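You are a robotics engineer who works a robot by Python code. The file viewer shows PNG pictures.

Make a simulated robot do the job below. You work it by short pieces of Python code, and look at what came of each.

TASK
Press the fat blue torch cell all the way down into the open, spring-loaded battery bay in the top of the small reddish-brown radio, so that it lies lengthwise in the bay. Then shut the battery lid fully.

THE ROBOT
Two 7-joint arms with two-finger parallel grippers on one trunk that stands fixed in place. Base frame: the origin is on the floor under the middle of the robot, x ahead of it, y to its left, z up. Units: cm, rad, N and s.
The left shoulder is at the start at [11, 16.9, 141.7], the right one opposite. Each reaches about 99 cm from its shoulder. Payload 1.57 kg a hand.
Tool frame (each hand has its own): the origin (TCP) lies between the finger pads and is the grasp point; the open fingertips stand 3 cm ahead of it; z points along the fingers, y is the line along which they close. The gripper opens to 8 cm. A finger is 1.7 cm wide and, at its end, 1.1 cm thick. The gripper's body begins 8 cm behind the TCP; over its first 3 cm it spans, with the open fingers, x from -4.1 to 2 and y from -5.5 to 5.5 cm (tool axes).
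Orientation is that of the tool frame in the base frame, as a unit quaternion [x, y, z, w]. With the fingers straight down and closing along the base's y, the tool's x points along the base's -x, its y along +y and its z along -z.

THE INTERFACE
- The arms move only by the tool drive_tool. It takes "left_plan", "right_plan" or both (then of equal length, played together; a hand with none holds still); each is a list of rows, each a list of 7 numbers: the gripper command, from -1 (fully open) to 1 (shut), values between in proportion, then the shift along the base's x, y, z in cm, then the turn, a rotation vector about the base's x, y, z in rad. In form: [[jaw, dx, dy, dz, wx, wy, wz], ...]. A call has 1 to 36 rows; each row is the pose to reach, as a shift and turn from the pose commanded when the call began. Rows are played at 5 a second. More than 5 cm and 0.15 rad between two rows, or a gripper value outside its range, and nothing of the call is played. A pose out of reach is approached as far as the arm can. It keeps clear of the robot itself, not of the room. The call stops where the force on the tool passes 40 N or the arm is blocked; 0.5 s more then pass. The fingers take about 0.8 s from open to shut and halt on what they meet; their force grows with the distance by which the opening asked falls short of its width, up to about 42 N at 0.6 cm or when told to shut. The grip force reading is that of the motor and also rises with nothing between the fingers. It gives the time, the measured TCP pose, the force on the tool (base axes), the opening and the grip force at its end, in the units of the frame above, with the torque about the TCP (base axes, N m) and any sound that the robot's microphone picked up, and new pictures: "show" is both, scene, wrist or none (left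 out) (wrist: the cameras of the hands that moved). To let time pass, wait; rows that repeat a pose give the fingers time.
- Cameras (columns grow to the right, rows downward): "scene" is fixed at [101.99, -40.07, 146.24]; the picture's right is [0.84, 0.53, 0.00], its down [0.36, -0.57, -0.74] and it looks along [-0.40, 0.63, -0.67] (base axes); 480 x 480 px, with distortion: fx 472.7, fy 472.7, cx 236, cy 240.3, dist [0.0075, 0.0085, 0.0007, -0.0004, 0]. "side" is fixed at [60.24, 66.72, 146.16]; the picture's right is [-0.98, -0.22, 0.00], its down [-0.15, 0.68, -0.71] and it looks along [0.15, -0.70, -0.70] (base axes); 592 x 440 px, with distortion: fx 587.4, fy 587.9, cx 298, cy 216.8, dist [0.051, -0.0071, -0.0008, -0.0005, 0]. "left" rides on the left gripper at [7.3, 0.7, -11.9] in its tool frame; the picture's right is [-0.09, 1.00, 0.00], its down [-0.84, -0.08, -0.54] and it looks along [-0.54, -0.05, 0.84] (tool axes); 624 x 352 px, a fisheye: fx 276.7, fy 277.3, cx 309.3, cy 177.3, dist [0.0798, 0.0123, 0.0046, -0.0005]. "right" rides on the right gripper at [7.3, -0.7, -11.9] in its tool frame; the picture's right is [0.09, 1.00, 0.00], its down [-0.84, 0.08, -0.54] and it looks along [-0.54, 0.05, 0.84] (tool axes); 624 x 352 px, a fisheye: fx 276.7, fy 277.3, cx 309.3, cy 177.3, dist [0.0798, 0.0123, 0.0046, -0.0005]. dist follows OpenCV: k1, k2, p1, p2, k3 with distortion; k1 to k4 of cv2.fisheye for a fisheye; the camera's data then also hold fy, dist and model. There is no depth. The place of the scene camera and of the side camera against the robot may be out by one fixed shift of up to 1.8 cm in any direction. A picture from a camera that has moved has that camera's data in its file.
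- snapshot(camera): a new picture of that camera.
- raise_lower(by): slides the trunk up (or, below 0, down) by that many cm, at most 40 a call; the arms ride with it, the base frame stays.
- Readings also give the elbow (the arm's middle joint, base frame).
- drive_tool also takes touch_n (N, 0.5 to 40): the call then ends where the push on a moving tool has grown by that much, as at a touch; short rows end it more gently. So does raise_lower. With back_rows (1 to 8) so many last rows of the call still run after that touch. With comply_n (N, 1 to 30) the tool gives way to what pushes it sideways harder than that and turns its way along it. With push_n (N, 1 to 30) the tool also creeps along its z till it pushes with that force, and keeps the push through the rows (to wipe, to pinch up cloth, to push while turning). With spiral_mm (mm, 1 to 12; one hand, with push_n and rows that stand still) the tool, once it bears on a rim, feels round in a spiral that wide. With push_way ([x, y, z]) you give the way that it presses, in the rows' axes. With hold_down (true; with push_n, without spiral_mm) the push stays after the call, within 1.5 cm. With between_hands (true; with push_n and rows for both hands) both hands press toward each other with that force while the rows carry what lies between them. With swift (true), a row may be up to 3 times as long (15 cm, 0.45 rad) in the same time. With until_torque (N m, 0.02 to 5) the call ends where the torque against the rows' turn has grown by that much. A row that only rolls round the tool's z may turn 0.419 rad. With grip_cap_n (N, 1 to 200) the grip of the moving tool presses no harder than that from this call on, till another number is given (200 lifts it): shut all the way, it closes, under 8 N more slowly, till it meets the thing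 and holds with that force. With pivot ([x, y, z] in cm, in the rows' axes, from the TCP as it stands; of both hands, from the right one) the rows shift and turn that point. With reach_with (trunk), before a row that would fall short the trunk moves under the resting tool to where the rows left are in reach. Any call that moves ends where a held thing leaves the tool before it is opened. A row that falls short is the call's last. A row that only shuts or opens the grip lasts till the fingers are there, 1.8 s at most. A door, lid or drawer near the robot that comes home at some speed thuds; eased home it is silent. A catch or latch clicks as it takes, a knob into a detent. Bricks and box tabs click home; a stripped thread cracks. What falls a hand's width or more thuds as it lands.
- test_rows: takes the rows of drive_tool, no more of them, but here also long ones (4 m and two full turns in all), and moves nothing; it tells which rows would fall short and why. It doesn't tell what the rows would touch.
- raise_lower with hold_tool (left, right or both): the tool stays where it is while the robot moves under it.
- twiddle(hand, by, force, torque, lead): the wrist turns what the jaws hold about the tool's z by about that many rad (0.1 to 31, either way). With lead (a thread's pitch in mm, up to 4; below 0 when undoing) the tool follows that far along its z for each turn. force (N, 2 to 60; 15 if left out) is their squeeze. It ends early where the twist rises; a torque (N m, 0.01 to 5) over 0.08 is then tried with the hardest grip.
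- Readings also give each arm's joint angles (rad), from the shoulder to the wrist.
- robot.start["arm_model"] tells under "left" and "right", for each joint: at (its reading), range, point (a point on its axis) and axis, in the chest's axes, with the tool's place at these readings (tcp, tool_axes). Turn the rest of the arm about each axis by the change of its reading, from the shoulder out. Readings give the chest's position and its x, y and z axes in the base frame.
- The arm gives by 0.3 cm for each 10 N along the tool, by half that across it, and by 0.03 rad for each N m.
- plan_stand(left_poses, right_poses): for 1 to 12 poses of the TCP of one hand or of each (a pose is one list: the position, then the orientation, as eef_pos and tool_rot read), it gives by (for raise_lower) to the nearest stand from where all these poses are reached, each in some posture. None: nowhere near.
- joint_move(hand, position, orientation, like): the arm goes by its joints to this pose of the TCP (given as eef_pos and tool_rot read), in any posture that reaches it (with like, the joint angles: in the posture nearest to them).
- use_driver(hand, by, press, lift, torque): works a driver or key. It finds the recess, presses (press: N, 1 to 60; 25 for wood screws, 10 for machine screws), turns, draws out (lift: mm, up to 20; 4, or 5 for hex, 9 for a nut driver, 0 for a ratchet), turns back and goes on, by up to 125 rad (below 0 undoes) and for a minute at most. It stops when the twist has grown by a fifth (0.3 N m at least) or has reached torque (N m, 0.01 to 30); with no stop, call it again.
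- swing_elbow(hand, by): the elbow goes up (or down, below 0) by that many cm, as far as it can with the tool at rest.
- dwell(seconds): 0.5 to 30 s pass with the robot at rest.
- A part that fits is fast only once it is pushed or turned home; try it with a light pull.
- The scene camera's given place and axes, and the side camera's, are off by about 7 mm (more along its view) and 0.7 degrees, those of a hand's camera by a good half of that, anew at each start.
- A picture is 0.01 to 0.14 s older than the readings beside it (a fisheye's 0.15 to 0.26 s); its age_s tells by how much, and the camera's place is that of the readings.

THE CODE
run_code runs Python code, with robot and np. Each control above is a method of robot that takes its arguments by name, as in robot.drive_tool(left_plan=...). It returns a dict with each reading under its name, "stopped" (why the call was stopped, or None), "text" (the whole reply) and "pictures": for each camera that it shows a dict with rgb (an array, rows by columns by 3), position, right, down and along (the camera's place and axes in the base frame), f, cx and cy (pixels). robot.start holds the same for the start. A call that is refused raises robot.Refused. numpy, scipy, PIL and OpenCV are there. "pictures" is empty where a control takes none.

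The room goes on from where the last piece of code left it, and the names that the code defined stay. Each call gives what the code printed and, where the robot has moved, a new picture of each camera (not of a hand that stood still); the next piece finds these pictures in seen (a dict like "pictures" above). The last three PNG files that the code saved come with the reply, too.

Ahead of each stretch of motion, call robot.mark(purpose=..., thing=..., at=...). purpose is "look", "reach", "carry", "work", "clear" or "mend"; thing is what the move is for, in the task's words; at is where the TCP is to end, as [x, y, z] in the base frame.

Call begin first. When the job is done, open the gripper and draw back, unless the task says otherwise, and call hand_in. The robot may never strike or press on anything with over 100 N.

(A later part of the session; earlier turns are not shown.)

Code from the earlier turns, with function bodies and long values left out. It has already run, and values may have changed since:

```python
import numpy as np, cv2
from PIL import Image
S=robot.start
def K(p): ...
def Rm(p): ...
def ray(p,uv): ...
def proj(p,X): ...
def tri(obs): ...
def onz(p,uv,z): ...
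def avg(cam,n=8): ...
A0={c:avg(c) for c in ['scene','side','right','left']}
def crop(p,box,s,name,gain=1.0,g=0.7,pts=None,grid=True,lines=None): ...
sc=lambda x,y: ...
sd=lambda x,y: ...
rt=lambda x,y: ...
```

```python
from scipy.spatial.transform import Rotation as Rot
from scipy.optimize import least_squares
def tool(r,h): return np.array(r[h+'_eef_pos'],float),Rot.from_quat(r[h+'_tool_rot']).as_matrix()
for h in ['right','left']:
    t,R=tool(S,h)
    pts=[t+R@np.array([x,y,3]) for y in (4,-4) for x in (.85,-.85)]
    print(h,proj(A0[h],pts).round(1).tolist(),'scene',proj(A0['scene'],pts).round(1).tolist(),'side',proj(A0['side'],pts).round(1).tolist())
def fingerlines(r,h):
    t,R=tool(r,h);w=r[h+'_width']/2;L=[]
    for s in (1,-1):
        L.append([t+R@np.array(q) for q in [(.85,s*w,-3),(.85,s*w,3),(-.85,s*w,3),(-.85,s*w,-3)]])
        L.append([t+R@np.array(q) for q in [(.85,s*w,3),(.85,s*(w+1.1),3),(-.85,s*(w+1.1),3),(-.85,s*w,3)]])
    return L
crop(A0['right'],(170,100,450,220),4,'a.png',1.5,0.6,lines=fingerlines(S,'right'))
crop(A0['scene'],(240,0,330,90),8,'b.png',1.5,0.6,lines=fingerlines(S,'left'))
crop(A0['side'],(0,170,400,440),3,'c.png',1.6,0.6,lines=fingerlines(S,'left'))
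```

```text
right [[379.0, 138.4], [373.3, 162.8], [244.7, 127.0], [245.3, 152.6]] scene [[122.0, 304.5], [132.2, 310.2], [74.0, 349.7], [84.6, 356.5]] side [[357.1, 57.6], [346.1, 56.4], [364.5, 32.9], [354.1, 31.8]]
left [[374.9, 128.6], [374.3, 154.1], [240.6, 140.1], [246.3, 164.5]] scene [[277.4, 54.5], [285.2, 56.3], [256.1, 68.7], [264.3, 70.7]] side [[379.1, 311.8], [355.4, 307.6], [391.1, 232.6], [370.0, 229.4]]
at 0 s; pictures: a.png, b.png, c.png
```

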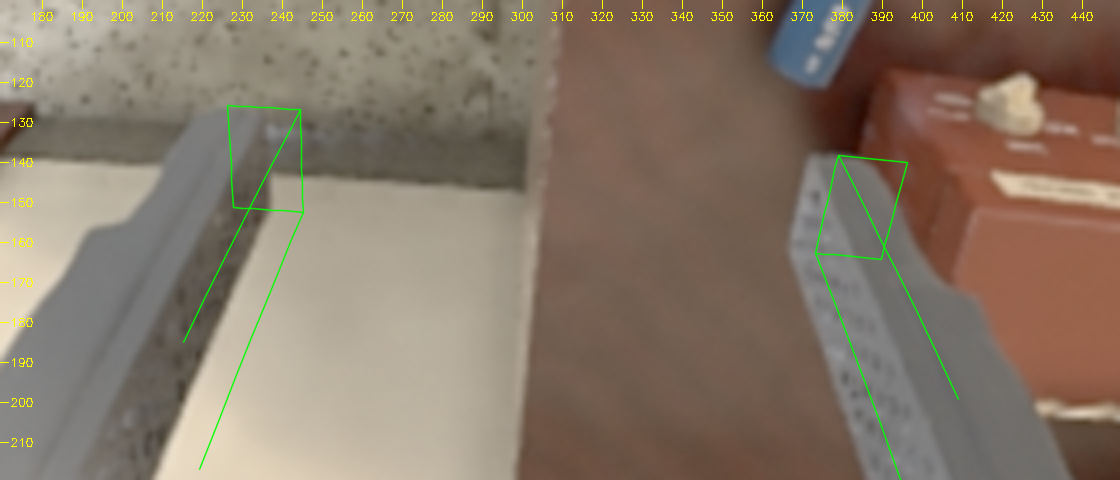

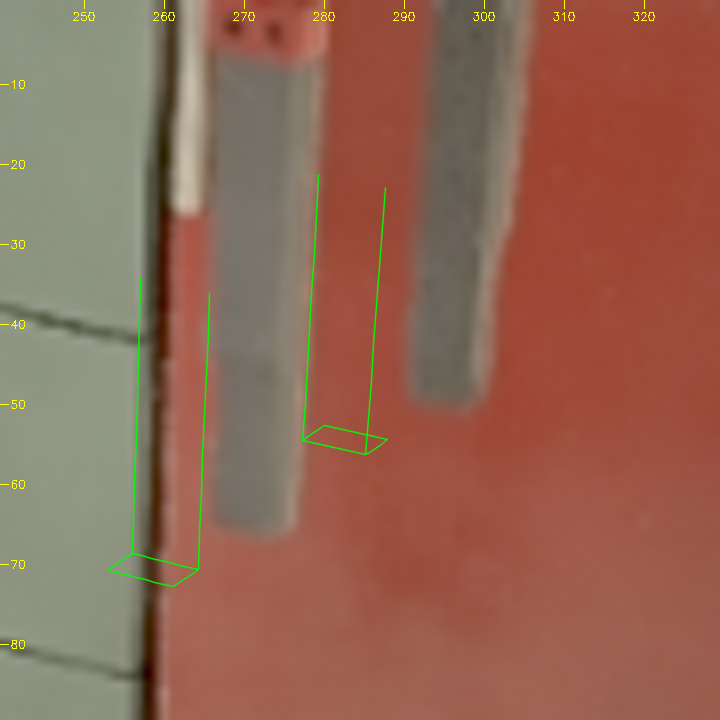

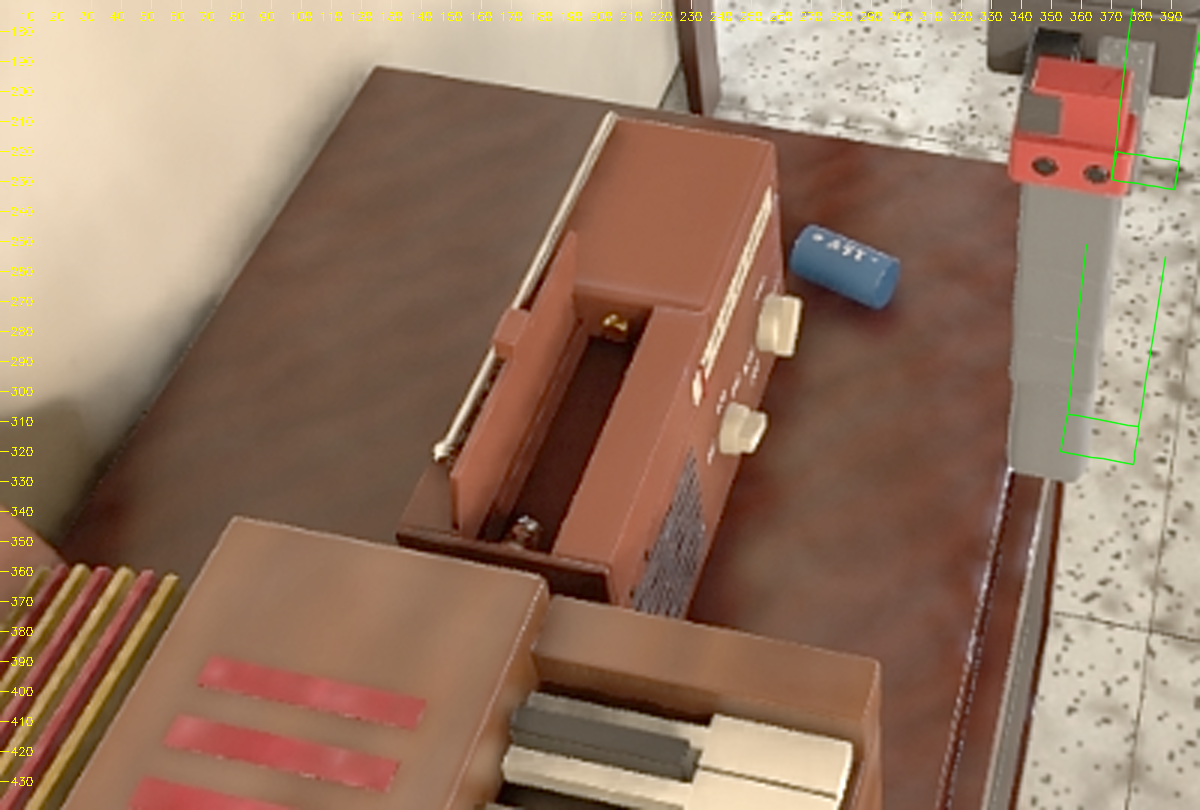

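```python
CAMS=['scene','side','right','left']
for c in CAMS: A0[c]['cam']=c
def corr(p,x):
    q=dict(p);R=Rm(p)
    q['position']=np.array(p['position'])+R@x[:3]
    R2=R@Rot.from_rotvec(x[3:6]).as_matrix()
    q['right'],q['down'],q['along']=R2.T
    return q
def cv(p,box,s): return lambda x,y:(p,((x+.5)/s-.5+box[0],(y+.5)/s-.5+box[1]))
sc2=cv(A0['scene'],(0,0),2); sc10=cv(A0['scene'],(290,250),10); sc6=cv(A0['scene'],(30,200),6); sc8=cv(A0['scene'],(240,0),8)
sd3=cv(A0['side'],(0,170),3); sd9=cv(A0['side'],(140,250),9); sd4=cv(A0['side'],(290,90),4)
lf4=cv(A0['left'],(90,20),4); lf7=cv(A0['left'],(140,110),7)
rt4=cv(A0['right'],(290,0),4); rt11=cv(A0['right'],(455,150),11); rtf=cv(A0['right'],(170,100),4)
OBS=dict(
 top_front_near=[sc(288,585),sd(690,110),rt(320,412),lf7(78,432)],
 top_front_mid=[sc10(122,670),sd9(850,195),rt11(252,100)],
 top_front_far=[sc10(460,155),sd9(565,990),rt11(940,190),lf7(903,350)],
 top_back_far=[sc10(935,350),sd(62,765),lf7(950,608)],
 lid_near=[sc10(486,628),sd(355,260)],
 lid_far=[sc10(798,120),sd9(103,708),rt11(915,638),lf7(905,627)],
 tab=[sc10(660,325),sd9(272,265),rt11(640,680)],
 ant=[sc10(835,428),sd9(62,632)],
 bay_front_far=[sc10(577,222),sd9(395,940),rt11(850,322),lf7(895,438)],
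 cell=[sc(148,850),sd(810,320),rt(132,173),lf7(132,188)],
 plus=[sc(184,862),sd(764,270),rt(116,232)],
 minus=[sc(111,786),sd(858,308),rt(162,139)],
 bot=[sc(272,818),rt(213,238)],
 bot_far=[rt4(833,530),lf7(945,143)],
 h_front=[sc2(577,447),sd3(878,660),lf4(724,320),rt4(1205,452)],
 h_mid=[sc2(700,490),sd3(545,578),lf4(768,615),rt4(1082,741)],
 h_back=[sc2(835,553),sd3(235,517),lf4(805,829),rt4(950,955)],
 t_back=[sd3(376,67),rt4(35,927)],
 t_front=[sc2(303,858),lf4(100,305),rt4(112,125)][:0]+[lf4(84,318),rt4(108,130)],
 knob=[lf4(935,178),rt4(1180,347)],
 knob2=[lf4(1129,167),rt4(1281,382)],
)
tR,RR=tool(S,'right');tL,RL=tool(S,'left')
fR=lambda *q:tR+RR@np.array(q); fL=lambda *q:tL+RL@np.array(q)
KN=[(fR(.8,4,3),rtf(810,156)),(fR(-.8,4,3),rtf(789,248)),(fR(.8,-4,3),rtf(266,110)),(fR(-.8,-4,3),rtf(271,205)),
 (fL(.8,-4,3),lf4(568,451)),(fL(-.8,-4,3),lf4(590,545)),(fL(.8,4,3),lf4(1138,401)),(fL(-.8,4,3),lf4(1138,497)),
 (fR(-.8,4,3),sc6(692,638)),(fR(.8,4,3),sc6(632,608)),(fR(-.8,-4,3),sc6(396,935)),
 (fL(0,4,3),sc8(443,406)),(fL(0,-5,3),sc8(245,535)),(fL(0,5,3),sd4(235,958))]
def BA():
    names=list(OBS);X0=np.array([tri(OBS[n])[0] for n in names])
    def res(v):
        cp={c:v[6*i:6*i+6] for i,c in enumerate(CAMS)};sh=v[24:27];X=v[27:].reshape(-1,3);r=[]
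        for c in CAMS:
            x=cp[c]
            if c in('scene','side'):
                d=x[:3]-Rm(A0[c]).T@sh; r+=list(d/np.array([.6,.6,.9]))+list(x[3:]/0.009)
            else: r+=list(x[:3]/np.array([.25,.25,.35]))+list(x[3:]/0.005)
        r+=list(sh/.8)
        for n,Xi in zip(names,X):
            for p,uv in OBS[n]: r+=list((proj(corr(p,cp[p['cam']]),Xi)[0]-uv)/0.6)
        for Xi,(p,uv) in KN: r+=list((proj(corr(p,cp[p['cam']]),Xi)[0]-uv)/1.0)
        return np.array(r)
    s=least_squares(res,np.r_[np.zeros(27),X0.ravel()],loss='soft_l1',f_scale=1.5)
    v=s.x;cp={c:v[6*i:6*i+6] for i,c in enumerate(CAMS)}
    cov=np.linalg.inv(s.jac.T@s.jac);sg=np.sqrt(np.diag(cov))[27:].reshape(-1,3)
    for c in CAMS: print(c,cp[c].round(3))
    PT={}
    for n,Xi,g in zip(names,v[27:].reshape(-1,3),sg):
        PT[n]=Xi;print(n,Xi.round(2),g.round(2),[round(float(np.linalg.norm(proj(corr(p,cp[p['cam']]),Xi)[0]-uv)),1) for p,uv in OBS[n]])
    print([ (proj(corr(p,cp[p['cam']]),Xi)[0]-uv).round(1).tolist() for Xi,(p,uv) in KN])
    return cp,PT
cp,PT=BA()
C0={c:corr(A0[c],cp[c]) for c in CAMS}
```

```text
scene [-1.389  0.486  1.382 -0.    -0.008 -0.006]
side [ 1.397e+00 -4.930e-01  1.777e+00 -7.000e-03 -2.000e-03 -1.000e-03]
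right [ 0.344 -0.011  0.063 -0.003  0.007  0.002]
left [2.53e-01 4.27e-01 1.01e+00 2.00e-03 1.00e-03 3.00e-03]
top_front_near [80.79 -0.59 77.24] [0.13 0.12 0.2 ] [0.3, 0.3, 0.4, 0.2]
top_front_mid [80.89 11.66 77.51] [0.14 0.14 0.19] [0.2, 0.7, 1.6]
top_front_far [80.6  27.02 77.6 ] [0.14 0.14 0.19] [0.3, 0.5, 0.3, 1.0]
top_back_far [90.36 27.14 77.44] [0.17 0.16 0.21] [0.9, 0.1, 1.6]
lid_near [87.   12.24 82.2 ] [0.14 0.15 0.18] [0.1, 0.1]
lid_far [86.99 26.67 82.23] [0.14 0.14 0.18] [0.4, 0.2, 0.6, 0.3]
tab [87.15 19.33 83.31] [0.14 0.14 0.17] [0.6, 0.3, 0.4]
ant [89.77 23.26 78.56] [0.16 0.16 0.2 ] [0.1, 0.0]
bay_front_far [83.38 26.58 77.53] [0.15 0.15 0.2 ] [0.4, 0.6, 0.4, 0.8]
cell [77.97 -4.55 63.13] [0.17 0.15 0.31] [0.4, 0.3, 0.6, 0.6]
plus [79.81 -5.06 64.87] [0.17 0.14 0.3 ] [0.1, 0.2, 0.4]
minus [75.99 -4.02 64.8 ] [0.16 0.14 0.3 ] [0.1, 0.1, 0.1]
bot [80.78 -0.13 61.41] [0.2  0.25 0.47] [0.8, 1.1]
bot_far [80.47 26.8  62.25] [0.22 0.21 0.35] [0.2, 0.3]
h_front [67.72 30.07 80.33] [0.12 0.13 0.18] [1.5, 0.3, 1.1, 0.5]
h_mid [81.79 30.03 81.44] [0.13 0.13 0.18] [0.1, 0.2, 0.3, 0.7]
h_back [95.53 29.96 81.36] [0.21 0.17 0.26] [4.1, 0.2, 0.5, 1.3]
t_back [115.16 -17.19  60.99] [0.37 0.23 0.47] [0.1, 0.2]
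t_front [ 65.88 -17.38  60.84] [0.18 0.16 0.47] [0.4, 0.3]
knob [64.33 39.9  69.08] [0.17 0.2  0.31] [0.0, 0.0]
knob2 [64.32 49.79 69.14] [0.2  0.25 0.36] [0.5, 0.6]
[[-0.5, -0.5], [-0.5, -0.3], [0.7, 0.1], [0.4, 0.4], [0.2, -0.5], [0.7, 0.7], [-0.1, -0.9], [-0.5, 1.0], [-0.4, 0.8], [-0.3, 0.3], [0.8, -1.9], [-0.3, -0.5], [0.5, -0.6], [0.0, -0.4]]
at 0 s; pictures: none, as the robot has not moved
```

```python
def C(o): return C0[o[0]['cam']],o[1]
def onp(o,ax,val):
    p,uv=o;oo,d=ray(p,uv);return oo+d*(val-oo[ax])/d[ax]
print('bay front near',onp(C(sd9(703,200)),2,77.5),onp(C(sc10(258,712)),2,77.5),onp(C(rt11(205,258)),2,77.5))
print('silver',tri([C(sd9(322,850)),C(rt11(675,360)),C(lf7(850,465)),C(sc10(620,322))]))
print('gold',onp(C(sd9(587,255)),0,85.2))
print('floor corner',onp(C(sd9(508,290)),1,12.0))
print('wall top',onp(C(sd9(482,238)),1,12.0), onp(C(sd9(462,165)),1,12.0), onp(C(sd9(470,125)),1,11.8))
print('hinge',tri([C(sc10(805,305)),C(sd9(108,870))]), onp(C(sc10(490,818)),1,12.24))
print('floor edge scene',onp(C(sc10(400,625)),0,83.45),onp(C(sc10(365,600)),0,83.45))
print('floor edge right',onp(C(rt11(400,365)),0,87),onp(C(rt11(320,402)),0,87),onp(C(rt11(305,490)),0,87))
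# cell silhouette fit
def cellmask(p,X,rad=30):
    u,v=proj(p,X)[0].astype(int);x0,y0=max(u-rad,0),max(v-rad,0)
    im=p['rgb'][y0:v+rad,x0:u+rad].astype(np.float32)
    im=cv2.resize(im,None,fx=6,fy=6,interpolation=cv2.INTER_CUBIC)
    d=im[...,2]-im[...,0]
    hi=np.median(d[d>15]);lo=np.median(d[d<0])
    m=(d>(hi+lo)/2).astype(np.uint8)
    cs,_=cv2.findContours(m,cv2.RETR_EXTERNAL,cv2.CHAIN_APPROX_NONE);c=max(cs,key=cv2.contourArea)
    return (cv2.convexHull(c).reshape(-1,2)+.5)/6-.5+[x0,y0]
def cyl(c,yaw,L,r,n=36):
    a=np.array([np.cos(yaw),np.sin(yaw),0]);b=np.array([-a[1],a[0],0]);t=np.linspace(0,2*np.pi,n)
    ring=r*(np.outer(np.cos(t),b)+np.outer(np.sin(t),[0,0,1]))
    return [np.array(c)+a*L/2+ring,np.array(c)-a*L/2+ring]
D=np.array([[np.cos(t),np.sin(t)] for t in np.linspace(0,2*np.pi,48,endpoint=False)])
H={c:cellmask(C0[c],PT['cell']) for c in CAMS}
def rs(v):
    Q=np.concatenate(cyl(v[:3],v[3],v[4],v[5]))
    return np.concatenate([(proj(C0[c],Q)@D.T).max(0)-(H[c]@D.T).max(0) for c in CAMS])
s=least_squares(rs,np.r_[PT['cell'],-.27,6,1.7]);print(s.x.round(3),np.std(s.fun))
def Rz(a): return Rot.from_rotvec([0,0,a])
R0=Rot.from_quat([0,1,0,0])
yaw=s.x[3]
for tilt in (0,0.26,0.35):
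    ax=np.array([np.cos(yaw),np.sin(yaw),0])
    Rg=Rot.from_rotvec(ax*tilt)*Rz(np.pi/2+yaw)*R0
    print(tilt,Rg.as_matrix().T.round(2).tolist())
    poses=[list(np.r_[78,-4.6,65,Rg.as_quat()]),list(np.r_[85.2,19,77,R0.as_quat()]),list(np.r_[85.2,19,90,R0.as_quat()]),list(np.r_[90,19,86,R0.as_quat()])]
    print('R',robot.plan_stand(right_poses=poses)['text'])
    print('L',robot.plan_stand(left_poses=poses)['text'])
```

```text
bay front near [83.35780641 12.24924133 77.5       ] [83.36798304 12.18787191 77.5       ] [83.48943701 11.91515342 77.5       ]
silver (array([85.15051212, 24.74572723, 76.51780267]), [array([ 1.4, -0.5]), array([2.9, 0.3]), array([0.6, 0.8]), array([-0.3,  3.2])])
gold [85.2        13.07741647 76.56679661]
floor corner [87.32823871 12.         73.76906605]
wall top [87.62538235 12.         75.09232826] [87.72975276 12.         76.98519908] [87.54788159 11.8        77.83216028]
hinge (array([87.88445093, 26.63383137, 77.80835747]), [array([-0.7, -0. ]), array([-0.9,  0. ])]) [87.81645164 12.24       77.55667945]
floor edge scene [83.45       19.68708933 72.30163744] [83.45       17.04677855 75.73897457]
floor edge right [87.         19.75589321 74.42767745] [87.         16.96407906 75.92763002] [87.         14.92855923 78.73651061]
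[77.973 -4.582 63.104 -0.295  5.975  1.57 ] 0.33083938342647623
0 [[-0.29, -0.96, -0.0], [-0.96, 0.29, 0.0], [0.0, 0.0, -1.0]]
R by: None
L by: None
0.26 [[-0.28, -0.92, -0.26], [-0.96, 0.29, 0.0], [0.07, 0.25, -0.97]]
R by: None
L by: None
0.35 [[-0.27, -0.9, -0.34], [-0.96, 0.29, 0.0], [0.1, 0.33, -0.94]]
R by: None
L by: None
at 0 s; pictures: scene, side
```

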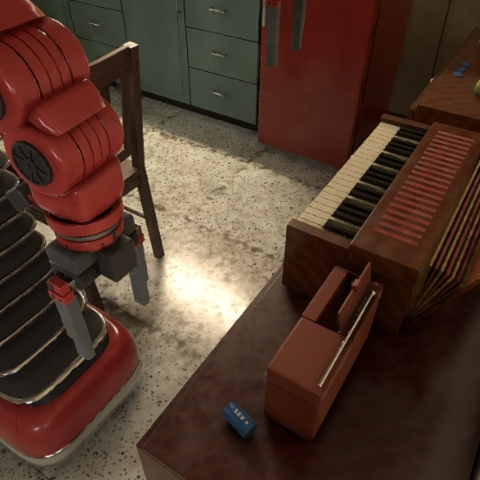

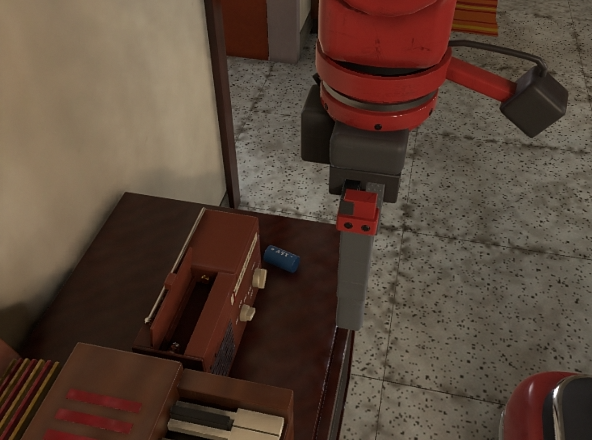

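```python
def Ry(a): return Rot.from_rotvec([0,a,0])
def Rx(a): return Rot.from_rotvec([a,0,0])
cellc=s.x[:3].copy();cyaw=s.x[3]
cax=np.array([np.cos(cyaw),np.sin(cyaw),0])
def ps(h,poses):
    r=robot.plan_stand(**{h+'_poses':[[float(a) for a in np.r_[p,R.as_quat()]] for p,R in poses]});return r.get('by')
for h in ('right','left'):
    for tilt in (-0.2,0,0.26,0.45):
        for flip in (0,1):
            Rg=Rot.from_rotvec(cax*tilt)*Rz(np.pi/2+cyaw-flip*np.pi)*R0
            print(h,'grasp',tilt,flip,ps(h,[([78,-4.6,65],Rg)]))
    for lean in (0,0.1,0.2,0.3,0.45,0.6):
        R=Ry(-lean)*R0
        z=R.as_matrix()[:,2]
        print(h,'bay',lean,z.round(2),ps(h,[(np.array([85.3,18.5,75.5])-2*z,R)]),'lid',ps(h,[(np.array([89.5,19,81.5])-3*z,R)]))
```

```text
right grasp -0.2 0 None
right grasp -0.2 1 None
right grasp 0 0 None
right grasp 0 1 None
right grasp 0.26 0 None
right grasp 0.26 1 None
right grasp 0.45 0 None
right grasp 0.45 1 None
right bay 0 [ 0.  0. -1.] None lid None
right bay 0.1 [ 0.1  0.  -1. ] None lid None
right bay 0.2 [ 0.2   0.   -0.98] None lid None
right bay 0.3 [ 0.3   0.   -0.96] None lid None
right bay 0.45 [ 0.43  0.   -0.9 ] None lid None
right bay 0.6 [ 0.56  0.   -0.83] None lid None
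left grasp -0.2 0 None
left grasp -0.2 1 None
left grasp 0 0 None
left grasp 0 1 None
left grasp 0.26 0 None
left grasp 0.26 1 None
left grasp 0.45 0 None
left grasp 0.45 1 None
left bay 0 [ 0.  0. -1.] None lid None
left bay 0.1 [ 0.1  0.  -1. ] None lid None
left bay 0.2 [ 0.2   0.   -0.98] None lid None
left bay 0.3 [ 0.3   0.   -0.96] None lid None
left bay 0.45 [ 0.43  0.   -0.9 ] None lid None
left bay 0.6 [ 0.56  0.   -0.83] -40.0 lid None
at 0 s; pictures: scene, side
```

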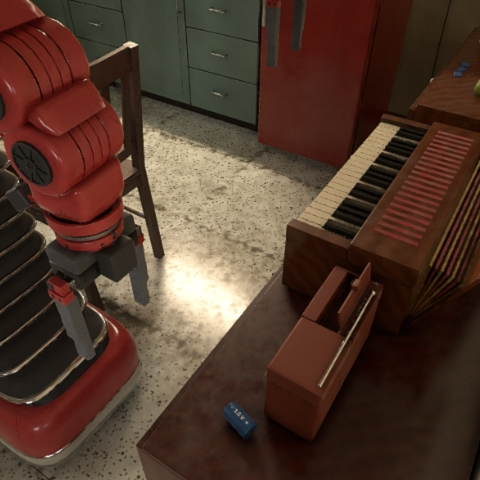

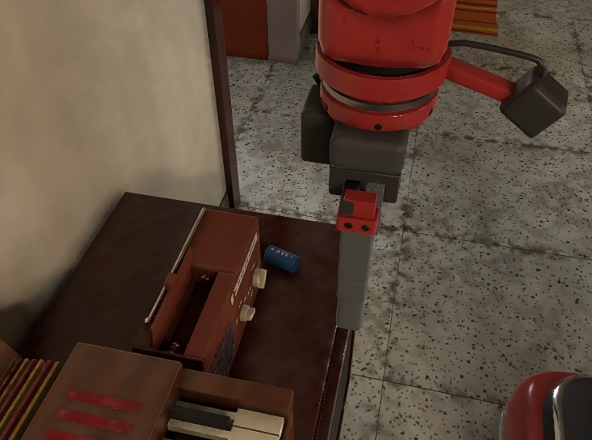

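```python
AM=S['arm_model']
CH=np.array(S['chest position']);CA=np.array(S['chest axes']).T
def fk(h,q,dz=0,full=False):
    m=AM[h];R=np.eye(3);t=np.zeros(3);pts=[]
    for i in range(7):
        p=np.array(m['point'][i]);pts.append(R@p+t)
        Ri=cv2.Rodrigues(np.array(m['axis'][i])*(q[i]-m['at'][i]))[0]
        t=t+R@(p-Ri@p);R=R@Ri
    P_=CA@(R@np.array(m['tcp'])+t)+CH+[0,0,dz];Rt=CA@R@np.array(m['tool_axes']).T
    if full: return P_,Rt,np.array(pts)@CA.T+CH+[0,0,dz]
    return P_,Rt
for h in('left','right'): print(fk(h,S[h+'_joint angles'])[0])
def ik(h,p,R,dz=None,q0=None,n=3):
    m=AM[h];lo,hi=np.array(m['range']).T;best=None;Rm_=R.as_matrix();rng=np.random.default_rng(0)
    for k in range(n):
        q=np.clip(np.array(m['at'] if q0 is None else q0)+(k>0)*rng.normal(0,.3,7),lo+1e-3,hi-1e-3)
        def f(v):
            P_,Rt=fk(h,v[:7],v[7] if dz is None else dz)
            return np.r_[P_-p,30*cv2.Rodrigues(Rt@Rm_.T)[0].ravel()]
        r=least_squares(f,np.r_[q,-30],bounds=(np.r_[lo,-73],np.r_[hi,15]),x_scale=np.r_[np.ones(7)*.02,1],max_nfev=60)
        if best is None or r.cost<best.cost: best=r
        if r.cost<1e-4: break
    return best.x,np.linalg.norm(best.fun)
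for h in ('right','left'):
    for tilt in (0,0.3):
        Rg=Rot.from_rotvec(cax*tilt)*Rz(np.pi/2+cyaw)*R0
        x,e=ik(h,np.array([78,-4.6,65]),Rg);print(h,'grasp',tilt,x.round(2),round(e,2))
    for lean in (0,0.2,0.4,0.6):
        R=Ry(-lean)*R0;z=R.as_matrix()[:,2]
        x,e=ik(h,np.array([85.3,18.5,75.5])-2*z,R);print(h,'bay',lean,x.round(2),round(e,2))
print(robot.test_rows(right_plan=[[-1,8,14,-38,0,0,1.27]])['text'])
print(robot.test_rows(left_plan=[[-1,24.4,-18.4,-37.6,0,0,0]])['text'])
print(robot.test_rows(left_plan=[[-1,x,-18.4,-5,0,0,0] for x in (10,14,16,18,20,22,24,26)])['text'])
```

```text
[ 60.56053016  36.83333633 115.39149482]
[ 69.48047691 -18.95150037 103.63181585]
right grasp 0 [-9.000e-02  5.600e-01 -5.000e-02  6.000e-02  1.000e-02 -6.200e-01
 -1.090e+00 -4.086e+01] 3.28
right grasp 0.3 [-0.00e+00  5.60e-01 -2.00e-02  6.00e-02  2.90e-01 -5.90e-01 -1.14e+00
 -4.18e+01] 1.15
right bay 0 [-3.500e-01  5.600e-01 -5.000e-02  6.000e-02  1.000e-02 -5.500e-01
  4.500e-01 -2.917e+01] 14.9
right bay 0.2 [ -0.37   0.56  -0.05   0.06  -0.08  -0.51   0.46 -30.08] 11.59
right bay 0.4 [ -0.4    0.56  -0.06   0.06  -0.17  -0.47   0.49 -31.51] 8.47
right bay 0.6 [ -0.43   0.56  -0.07   0.06  -0.29  -0.44   0.54 -33.52] 5.6
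left grasp 0 [-1.600e-01  4.900e-01 -8.000e-02  1.500e-01 -2.000e-02 -6.500e-01
  1.580e+00 -4.067e+01] 6.94
left grasp 0.3 [ -0.25   0.49  -0.11   0.14  -0.34  -0.64   1.58 -41.6 ] 7.36
left bay 0 [ 1.700e-01  4.900e-01 -8.000e-02  1.500e-01 -2.000e-02 -6.300e-01
 -3.000e-02 -2.838e+01] 10.17
left bay 0.2 [ 1.700e-01  4.900e-01 -8.000e-02  1.500e-01 -1.000e-02 -5.900e-01
 -3.000e-02 -2.911e+01] 6.42
left bay 0.4 [ 1.800e-01  4.900e-01 -8.000e-02  1.500e-01 -0.000e+00 -5.400e-01
 -3.000e-02 -3.027e+01] 2.79
left bay 0.6 [ 3.100e-01  5.500e-01 -1.700e-01  1.100e-01  1.000e-02 -5.000e-01
  4.000e-02 -3.827e+01] 0.0
right hand would fall short: row 1 (row 1: the arm can't take that pose from this posture; short by 29.6 cm and 0.925 rad; no clear posture reaches the last pose from here; with reach_with the robot looks for a place from which the rows are in reach)
left hand would fall short: row 1 (row 1: the arm can't take that pose from this posture; short by 26.7 cm and 0.0 rad; no clear posture reaches the last pose from here; with reach_with the robot looks for a place from which the rows are in reach)
left hand would fall short: row 2, 3, 4, 5, 6, 7, 8 (row 2: the arm can't take that pose from this posture; short by 2.1 cm and 0.0 rad; no clear posture reaches the last pose from here; with reach_with the robot looks for a place from which the rows are in reach)
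at 0 s; pictures: scene, side
```

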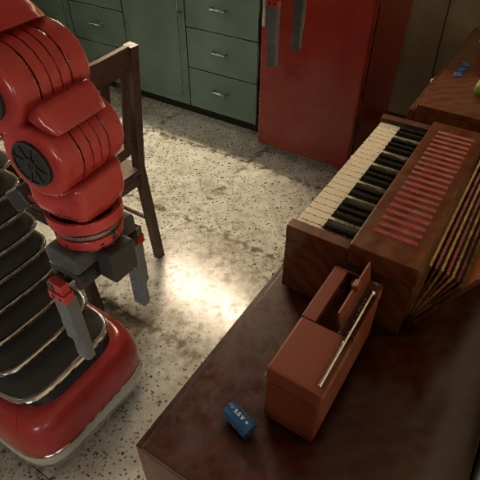

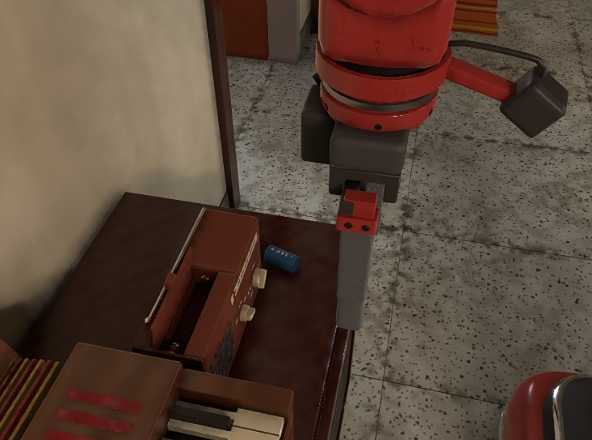

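```python
np.set_printoptions(suppress=True,precision=3,linewidth=160)
def frame(yaw,pitch=0):
    a=np.array([np.cos(yaw)*np.cos(pitch),np.sin(yaw)*np.cos(pitch),np.sin(pitch)]);b=np.array([-np.sin(yaw),np.cos(yaw),0]);n=-np.cross(a,b);return a,b,n
def poseR(c,yaw,pitch,rho,lam,d=2.0):
    a,b,n=frame(yaw,pitch);u=np.cos(rho)*n+np.sin(rho)*b
    z=np.sin(lam)*a+np.cos(lam)*u;x=-np.cos(lam)*a+np.sin(lam)*u
    return np.array(c)-d*z,Rot.from_matrix(np.array([x,np.cross(z,x),z]).T)
def poseL(c,yaw,pitch,rho,d=2.0,ox=0.35):
    a,b,n=frame(yaw,pitch);z=np.cos(rho)*n+np.sin(rho)*b;y=-a;x=np.cross(y,z)
    return np.array(c)-d*z-ox*x,Rot.from_matrix(np.array([x,y,z]).T)
DZ=-33
def rel(h,pose,jaw,r=S,dz=0):
    p0=np.array(r[h+'_eef_pos'])+[0,0,dz];Q0=Rot.from_quat(r[h+'_tool_rot'])
    return [float(v) for v in np.r_[jaw,pose[0]-p0,(pose[1]*Q0.inv()).as_rotvec()]]
for lam in (0.35,0.4,0.45,0.5):
    print('lam',lam,robot.test_rows(right_plan=[rel('right',poseR(cellc,cyaw,0,0,lam,d),-1,dz=DZ) for d in (8,2)])['text'])
for rho in (0.55,0.6,0.65,0.7):
    print('rho',rho,robot.test_rows(left_plan=[rel('left',poseL(c,-np.pi/2,0,rho),-1,dz=DZ) for c in ([82,19,84],[85.4,19,79.5],[85.5,19,75.6])])['text'])
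for rho in (0.7,0.75,0.8,0.85):
    print('lid',rho,robot.test_rows(left_plan=[rel('left',poseL(c,-np.pi/2,0,rho,3,.85),-1,dz=DZ) for c in ([85,19,85],[89,19,84.5],[89,19,82])])['text'])
for c,yw,pt,rR,rL in [([73,0,80],-.3,.3,1.1,-.55),([73,0,80],-.5,.3,1.25,-.4),([72,2,82],-.7,.25,1.45,-.2),([73,0,80],-.3,.45,1.0,-.65),([72,-2,76],-.3,.35,1.1,-.55)]:
    pr=poseR(c,yw,pt,rR,.45);pl=poseL(c,yw,pt,rL)
    print(c,yw,pt,rR,rL)
    for h,p in(('right',pr),('left',pl)):
        x,e=ik(h,p[0],p[1],DZ);print('  ',h,x[:7],round(e,2),'z',p[1].as_matrix()[:,2])
    print('  ',robot.test_rows(right_plan=[rel('right',poseR(cellc,cyaw,0,0,.45),0.2,dz=DZ),rel('right',pr,0.2,dz=DZ),rel('right',pr,0.2,dz=DZ)],left_plan=[[-1,0,0,0,0,0,0],rel('left',poseL(c,yw,pt,rL,8),-1,dz=DZ),rel('left',pl,-1,dz=DZ)])['text'])
```

```text
lam 0.35 every row is in reach
lam 0.4 every row is in reach
lam 0.45 every row is in reach
lam 0.5 every row is in reach
rho 0.55 every row is in reach
rho 0.6 every row is in reach
rho 0.65 every row is in reach
rho 0.7 every row is in reach
lid 0.7 every row is in reach
lid 0.75 every row is in reach
lid 0.8 every row is in reach
lid 0.85 every row is in reach
[73, 0, 80] -0.3 0.3 1.1 -0.55
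   right [ 1.005  0.517 -0.628 -0.073  1.571 -0.164 -0.63 ] 5.88 z [ 0.749  0.608 -0.262]
   left [ 0.35   0.515 -0.193  0.146  0.643 -0.641  1.515] 0.0 z [ 0.086 -0.574 -0.814]
   every row is in reach
[73, 0, 80] -0.5 0.3 1.25 -0.4
   right [ 0.166  0.238 -0.186  0.504  0.393 -0.494  0.754] 0.0 z [ 0.848  0.51  -0.143]
   left [ 0.063  0.536 -0.017  0.131  0.555 -0.673  1.255] 0.12 z [ 0.052 -0.472 -0.88 ]
   every row is in reach
[72, 2, 82] -0.7 0.25 1.45 -0.2
   right [ 0.074  0.207 -0.266  0.52   0.144 -0.422  0.821] 0.0 z [0.919 0.395 0.002]
   left [ 0.147  0.576 -0.117  0.109  0.387 -0.68   1.13 ] 0.0 z [ 0.057 -0.308 -0.95 ]
   left hand would fall short: row 2 (row 2: joint 2, 6 at its end (1 is at the shoulder); short by 25.6 cm and 0.663 rad; another posture of the arm reaches the last pose; with reach_with the robot looks for a place from which the rows are in reach)
[73, 0, 80] -0.3 0.45 1.0 -0.65
   right [ 0.992  0.483 -0.628 -0.064  1.569 -0.126 -0.874] 6.88 z [ 0.8    0.546 -0.249]
   left [ 0.669  0.534 -0.386  0.068  0.742 -0.51   1.331] 1.4 z [ 0.152 -0.68  -0.717]
   every row is in reach
[72, -2, 76] -0.3 0.35 1.1 -0.55
   right [ 1.134  0.391 -0.628 -0.083  1.561 -0.165 -1.068] 5.29 z [ 0.761  0.605 -0.235]
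   left [ 0.522  0.511 -0.347  0.096  0.567 -0.548  1.467] 0.0 z [ 0.125 -0.586 -0.801]
   every row is in reach
at 0 s; pictures: scene, side
```

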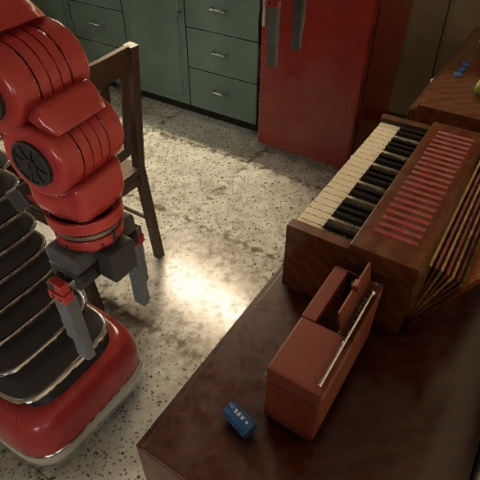

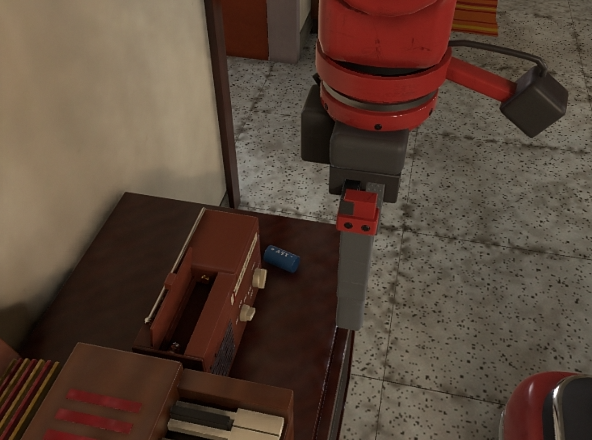

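```python
from scipy.spatial import cKDTree
from scipy.spatial.transform import Slerp
from scipy.ndimage import gaussian_filter1d
def boxpts(lo,hi,st=0.5):
    g=[np.linspace(a,b,max(2,int(abs(b-a)/st)+1)) for a,b in zip(lo,hi)]
    G=np.stack(np.meshgrid(*g,indexing='ij'),-1);m=np.ones(G.shape[:3],bool);m[1:-1,1:-1,1:-1]=False;return G[m]
def grip_pts(pose,w):
    L=[]
    for s_ in(1,-1):
        L+=[boxpts((-.85,s_*w/2,0),(.85,s_*(w/2+1.1),3),.3),boxpts((-.85,s_*w/2,-6),(.85,s_*(w/2+1.7),0),.4),boxpts((-1.1,s_*w/2,-8),(1.1,s_*(w/2+2.7),-5.5))]
    L+=[boxpts((-4.1,-5.5,-12),(2,5.5,-8),.7),boxpts((-4.6,-4.6,-28),(4.6,4.6,-12),1),boxpts((2,-2.5,-16),(10.5,2.5,-10.8),.7)]
    return pose[1].apply(np.concatenate(L))+pose[0]
ROOM=dict(radio=((80.6,-.6,61),(90.4,27.1,77.8)),knobs=((78.2,3,66),(80.7,15,73)),lid=((86.6,12.2,77),(88,26.7,83.4)),harm=((67.6,29.8,61),(110,90,81.6)),table=((63.5,-17.5,0),(115,90,61.4)))
def clear(pose,w):
    Q=grip_pts(pose,w);return {k:round(float(np.linalg.norm(np.maximum(0,np.maximum(np.array(lo)-Q,Q-np.array(hi))),axis=1).min()),1) for k,(lo,hi) in ROOM.items()}
def jaw(w): return float(np.clip(1-w/4,-1,1))
def path(wps,n=None,vmax=3.0,wmax=0.11,smooth=0.06):
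    # wps: list of (pos,Rot,width); returns poses along a rounded path with eased speed
    P_=np.array([w[0] for w in wps],float);Rs=Rot.from_quat([w[1].as_quat() for w in wps]);W=np.array([w[2] for w in wps],float)
    seg=np.array([max(np.linalg.norm(P_[i+1]-P_[i])/vmax,(Rs[i+1]*Rs[i].inv()).magnitude()/wmax,1e-3) for i in range(len(wps)-1)])
    T=np.r_[0,np.cumsum(seg)]
    if n is None: n=int(min(36,max(3,np.ceil(T[-1]*1.25)+1)))
    M=400;u=np.linspace(0,T[-1],M)
    Qv=(Slerp(T,Rs)(np.clip(u,0,T[-1]))*Rs[0].inv()).as_rotvec()
    X=np.c_[np.array([np.interp(u,T,P_[:,k]) for k in range(3)]).T,Qv,np.interp(u,T,W)]
    if smooth>0:
        Xp=np.r_[2*X[0]-X[:0:-1],X,2*X[-1]-X[-2::-1]];X=gaussian_filter1d(Xp,smooth*M,axis=0)[M-1:2*M-1]
    t=np.linspace(0,1,1001);v=np.minimum(1,np.minimum(t,1-t)/0.2);c=np.cumsum(v);c/=c[-1]
    out=[]
    for k in range(1,n+1):
        f=np.interp(k/n,t,c)*(M-1);x=np.array([np.interp(f,np.arange(M),X[:,j]) for j in range(7)])
        out.append((x[:3],Rot.from_rotvec(x[3:6])*Rs[0],x[6]))
    return out
def rows(start,ps_): return [[float(v) for v in np.r_[jaw(w),p-start[0],(R*start[1].inv()).as_rotvec()]] for p,R,w in ps_]
def minclear(ps_):
    cs=[clear(p,max(p[2],0)) for p in ps_];return {k:min(c[k] for c in cs) for k in ROOM}
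for rho in (0.35,0.4,0.45,0.5):
    print('rho',rho,robot.test_rows(left_plan=[rel('left',poseL(c,-np.pi/2,0,rho),-1,dz=DZ) for c in ([82,19,84],[85.4,19,79.5],[85.5,19,75.6])])['text'][:150])
L0=(np.array(S['left_eef_pos'])+[0,0,DZ],Rot.from_quat(S['left_tool_rot']),8)
R00=(np.array(S['right_eef_pos'])+[0,0,DZ],Rot.from_quat(S['right_tool_rot']),8)
LAM=0.38
for c,yw,pt,rR,rL in [([73,0,78],-.45,.4,1.15,-.5),([72,0,77],-.5,.35,1.2,-.45),([72,1,78],-.6,.4,1.25,-.4),([71,0,75],-.5,.3,1.15,-.5)]:
    pr=poseR(c,yw,pt,rR,LAM);pl=poseL(c,yw,pt,rL);plp=poseL(c,yw,pt,rL,7.5)
    d=cKDTree(grip_pts(pr,5)).query(grip_pts(pl,8))[0].min()
    print(c,yw,pt,rR,rL,'hands',round(d,1),clear(pr,3.3),clear(pl,8),minclear(path([L0,(*plp,8)])))
    Lw=[L0,(*plp,8),(*pl,8),(*poseL([78,14,84],-1.3,.1,.4),6),(*poseL([85.4,19,80],-np.pi/2,0,.58),6),(*poseL([85.5,19,75.6],-np.pi/2,0,.58),6)]
    prb=poseR(c,yw,pt,rR,LAM,10)
    Rw=[(*poseR(cellc,cyaw,0,0,LAM),3.3),(*pr,3.3),(*pr,3.3)]+[(*prb,5)]*3
    print('  ',robot.test_rows(right_plan=rows(R00,Rw),left_plan=rows(L0,Lw))['text'])
```

```text
rho 0.35 left hand would fall short: row 1, 2, 3 (row 1: joint 2 at its end (1 is at the shoulder); short by 2.5 cm and 0.017 rad; no clear posture reaches the
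rho 0.4 left hand would fall short: row 2, 3 (row 2: joint 2 at its end (1 is at the shoulder); short by 5.2 cm and 0.0 rad; no clear posture reaches the last
rho 0.45 left hand would fall short: row 2, 3 (row 2: the arm can't take that pose from this posture; short by 2.3 cm and 0.0 rad; no clear posture reaches the
rho 0.5 every row is in reach
[73, 0, 78] -0.45 0.4 1.15 -0.5 hands 2.8 {'radio': 6.0, 'knobs': 6.0, 'lid': 16.6, 'harm': 27.3, 'table': 13.0} {'radio': 3.0, 'knobs': 6.9, 'lid': 9.8, 'harm': 15.4, 'table': 13.3} {'radio': 6.2, 'knobs': 9.8, 'lid': 11.2, 'harm': 3.3, 'table': 17.3}
   every row is in reach
[72, 0, 77] -0.5 0.35 1.2 -0.45 hands 2.8 {'radio': 7.0, 'knobs': 6.5, 'lid': 17.5, 'harm': 27.4, 'table': 11.8} {'radio': 3.8, 'knobs': 6.4, 'lid': 10.4, 'harm': 16.1, 'table': 12.5} {'radio': 5.8, 'knobs': 9.1, 'lid': 11.4, 'harm': 3.5, 'table': 17.0}
   every row is in reach
[72, 1, 78] -0.6 0.4 1.25 -0.4 hands 2.8 {'radio': 7.0, 'knobs': 6.2, 'lid': 16.9, 'harm': 26.4, 'table': 12.1} {'radio': 4.1, 'knobs': 6.9, 'lid': 10.8, 'harm': 15.9, 'table': 13.3} {'radio': 7.0, 'knobs': 10.3, 'lid': 12.4, 'harm': 3.3, 'table': 17.5}
   every row is in reach
[71, 0, 75] -0.5 0.3 1.15 -0.5 hands 2.8 {'radio': 8.2, 'knobs': 7.0, 'lid': 18.1, 'harm': 27.3, 'table': 10.6} {'radio': 4.2, 'knobs': 5.7, 'lid': 9.9, 'harm': 14.7, 'table': 10.7} {'radio': 5.0, 'knobs': 7.3, 'lid': 10.0, 'harm': 3.6, 'table': 15.3}
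   every row is in reach
at 0 s; pictures: scene, side
```

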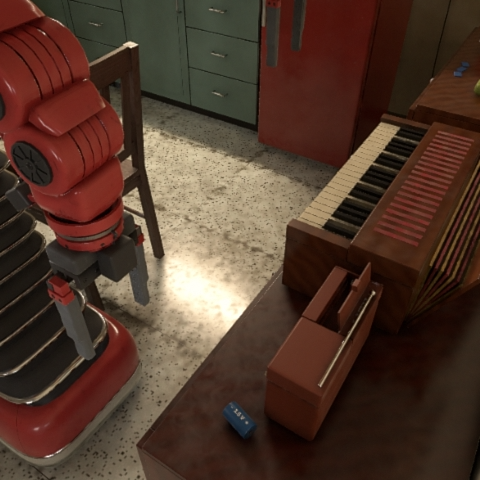

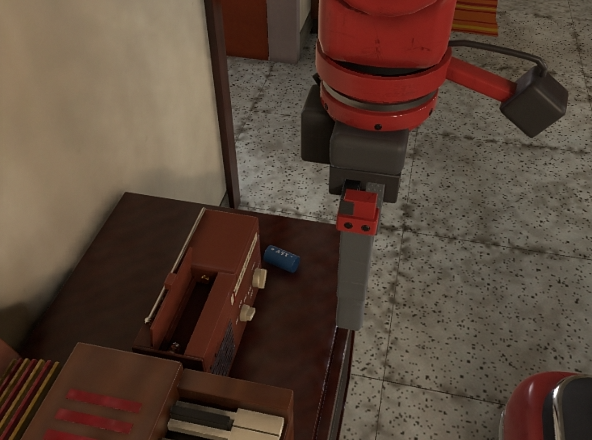

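```python
def show(r,hs=('right','left')):
    print('t',r['time'],'stopped',r['stopped'])
    for h in hs: print(h,np.array(r[h+'_eef_pos']),np.array(r[h+'_tool_rot']),'F',r[h+'_contact_force'],'w',r[h+'_width'],'g',r[h+'_gripper_force'],'q',r[h+'_joint angles'])
CMD={}
def drive(left=None,right=None,**kw):
    global last
    a={}
    if left is not None: a['left_plan']=rows(CMD['left'],left)
    if right is not None: a['right_plan']=rows(CMD['right'],right)
    t=robot.test_rows(**a)['text']
    if 'every row' not in t: raise RuntimeError(t)
    r=robot.drive_tool(**a,**kw);last=r
    for h,p in(('left',left),('right',right)):
        if p is not None:
            CMD[h]=p[-1] if r['stopped'] is None else (np.array(r[h+'_eef_pos']),Rot.from_quat(r[h+'_tool_rot']),p[-1][2])
    return r
pre=poseR(cellc,cyaw,0,0,LAM,7.0)
robot.mark(purpose='reach',thing='blue torch cell',at=[float(v) for v in poseR(cellc,cyaw,0,0,LAM)[0]])
r=robot.raise_lower(by=DZ);show(r);print(r['chest position'])
r1=r
for h in('left','right'): CMD[h]=(np.array(r[h+'_eef_pos']),Rot.from_quat(r[h+'_tool_rot']),8)
if r['stopped'] is None:
    A1={c:avg(c,1) for c in ['right','left']}
    pp=path([CMD['right'],(*pre,5.6)]);print(len(pp),minclear(pp))
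    r=drive(right=pp);show(r);r2=r
```

```text
t 4.5 stopped None
right [ 69.91 -19.    70.44] [ 0.001  1.    -0.001 -0.001] F [0.1, 0.1, 0.4] w 8.01 g 0.1 q [0.503, 0.658, -0.339, -0.113, 0.25, -0.482, 0.103]
left [60.98 36.91 82.1 ] [ 0.     1.     0.    -0.001] F [0.0, -0.1, 0.2] w 8.0 g 0.1 q [1.264, 0.639, -0.545, 0.091, 0.349, -0.691, -0.026]
[0.38, -0.04, 100.05]
8 {'radio': 2.2, 'knobs': 2.8, 'lid': 14.0, 'harm': 26.2, 'table': 5.1}
t 7.6 stopped None
right [75.35 -3.93 69.6 ] [ 0.145  0.971 -0.028  0.189] F [0.2, -0.2, 0.7] w 5.69 g 0.1 q [0.445, 0.562, -0.496, 0.007, -0.194, -0.468, 0.859]
left [60.84 37.1  82.16] [ 0.     1.     0.    -0.001] F [0.8, 0.1, -0.6] w 8.0 g 0.1 q [1.251, 0.642, -0.534, 0.093, 0.361, -0.696, -0.026]
at 8 s; pictures: scene, right, left, side
```

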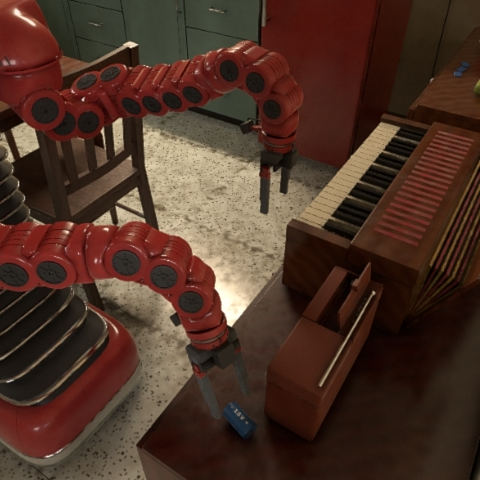

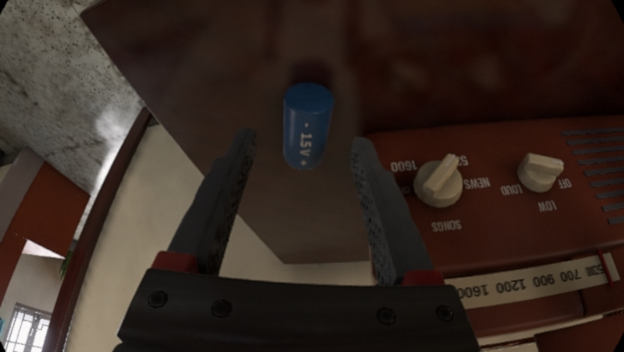

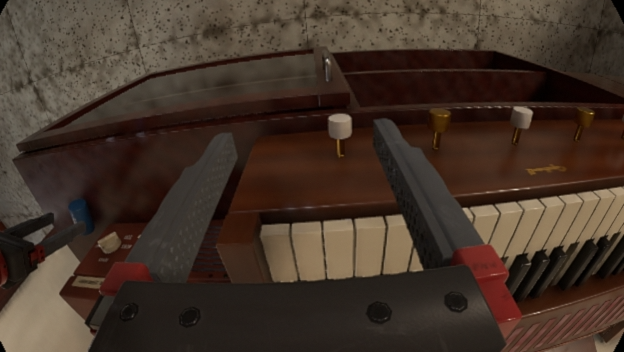

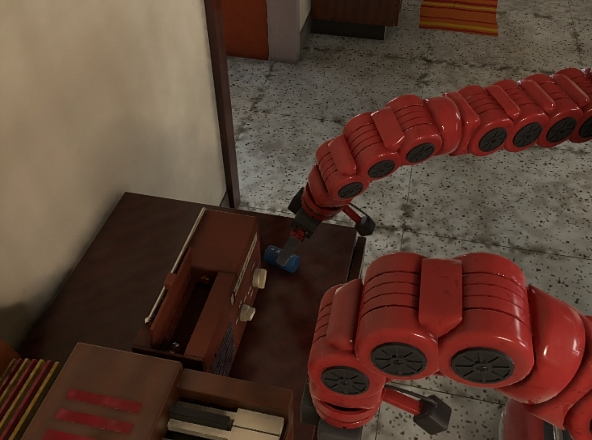

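```python
A2={c:avg(c,4) for c in CAMS}
for c in CAMS: A2[c]['cam']=c
for c in A1: A1[c]['cam']=c
C2={c:corr(A2[c],cp[c]) for c in CAMS};C1={c:corr(A1[c],cp[c]) for c in A1}
Lc=cyl(cellc,cyaw,5.975,1.6)
crop(C2['right'],(220,60,400,200),6,'a.png',2,0.6,lines=Lc+fingerlines(r2,'right'),pts=[PT['plus'],PT['minus'],PT['bot']])
crop(C1['right'],(370,90,624,330),4,'b.png',2,0.6,lines=Lc,pts=list(PT.values()))
crop(C2['scene'],(180,340,290,450),8,'c.png',2,0.6,lines=Lc+fingerlines(r2,'right'))
```

```text
at 8 s; pictures: a.png, b.png, c.png
```

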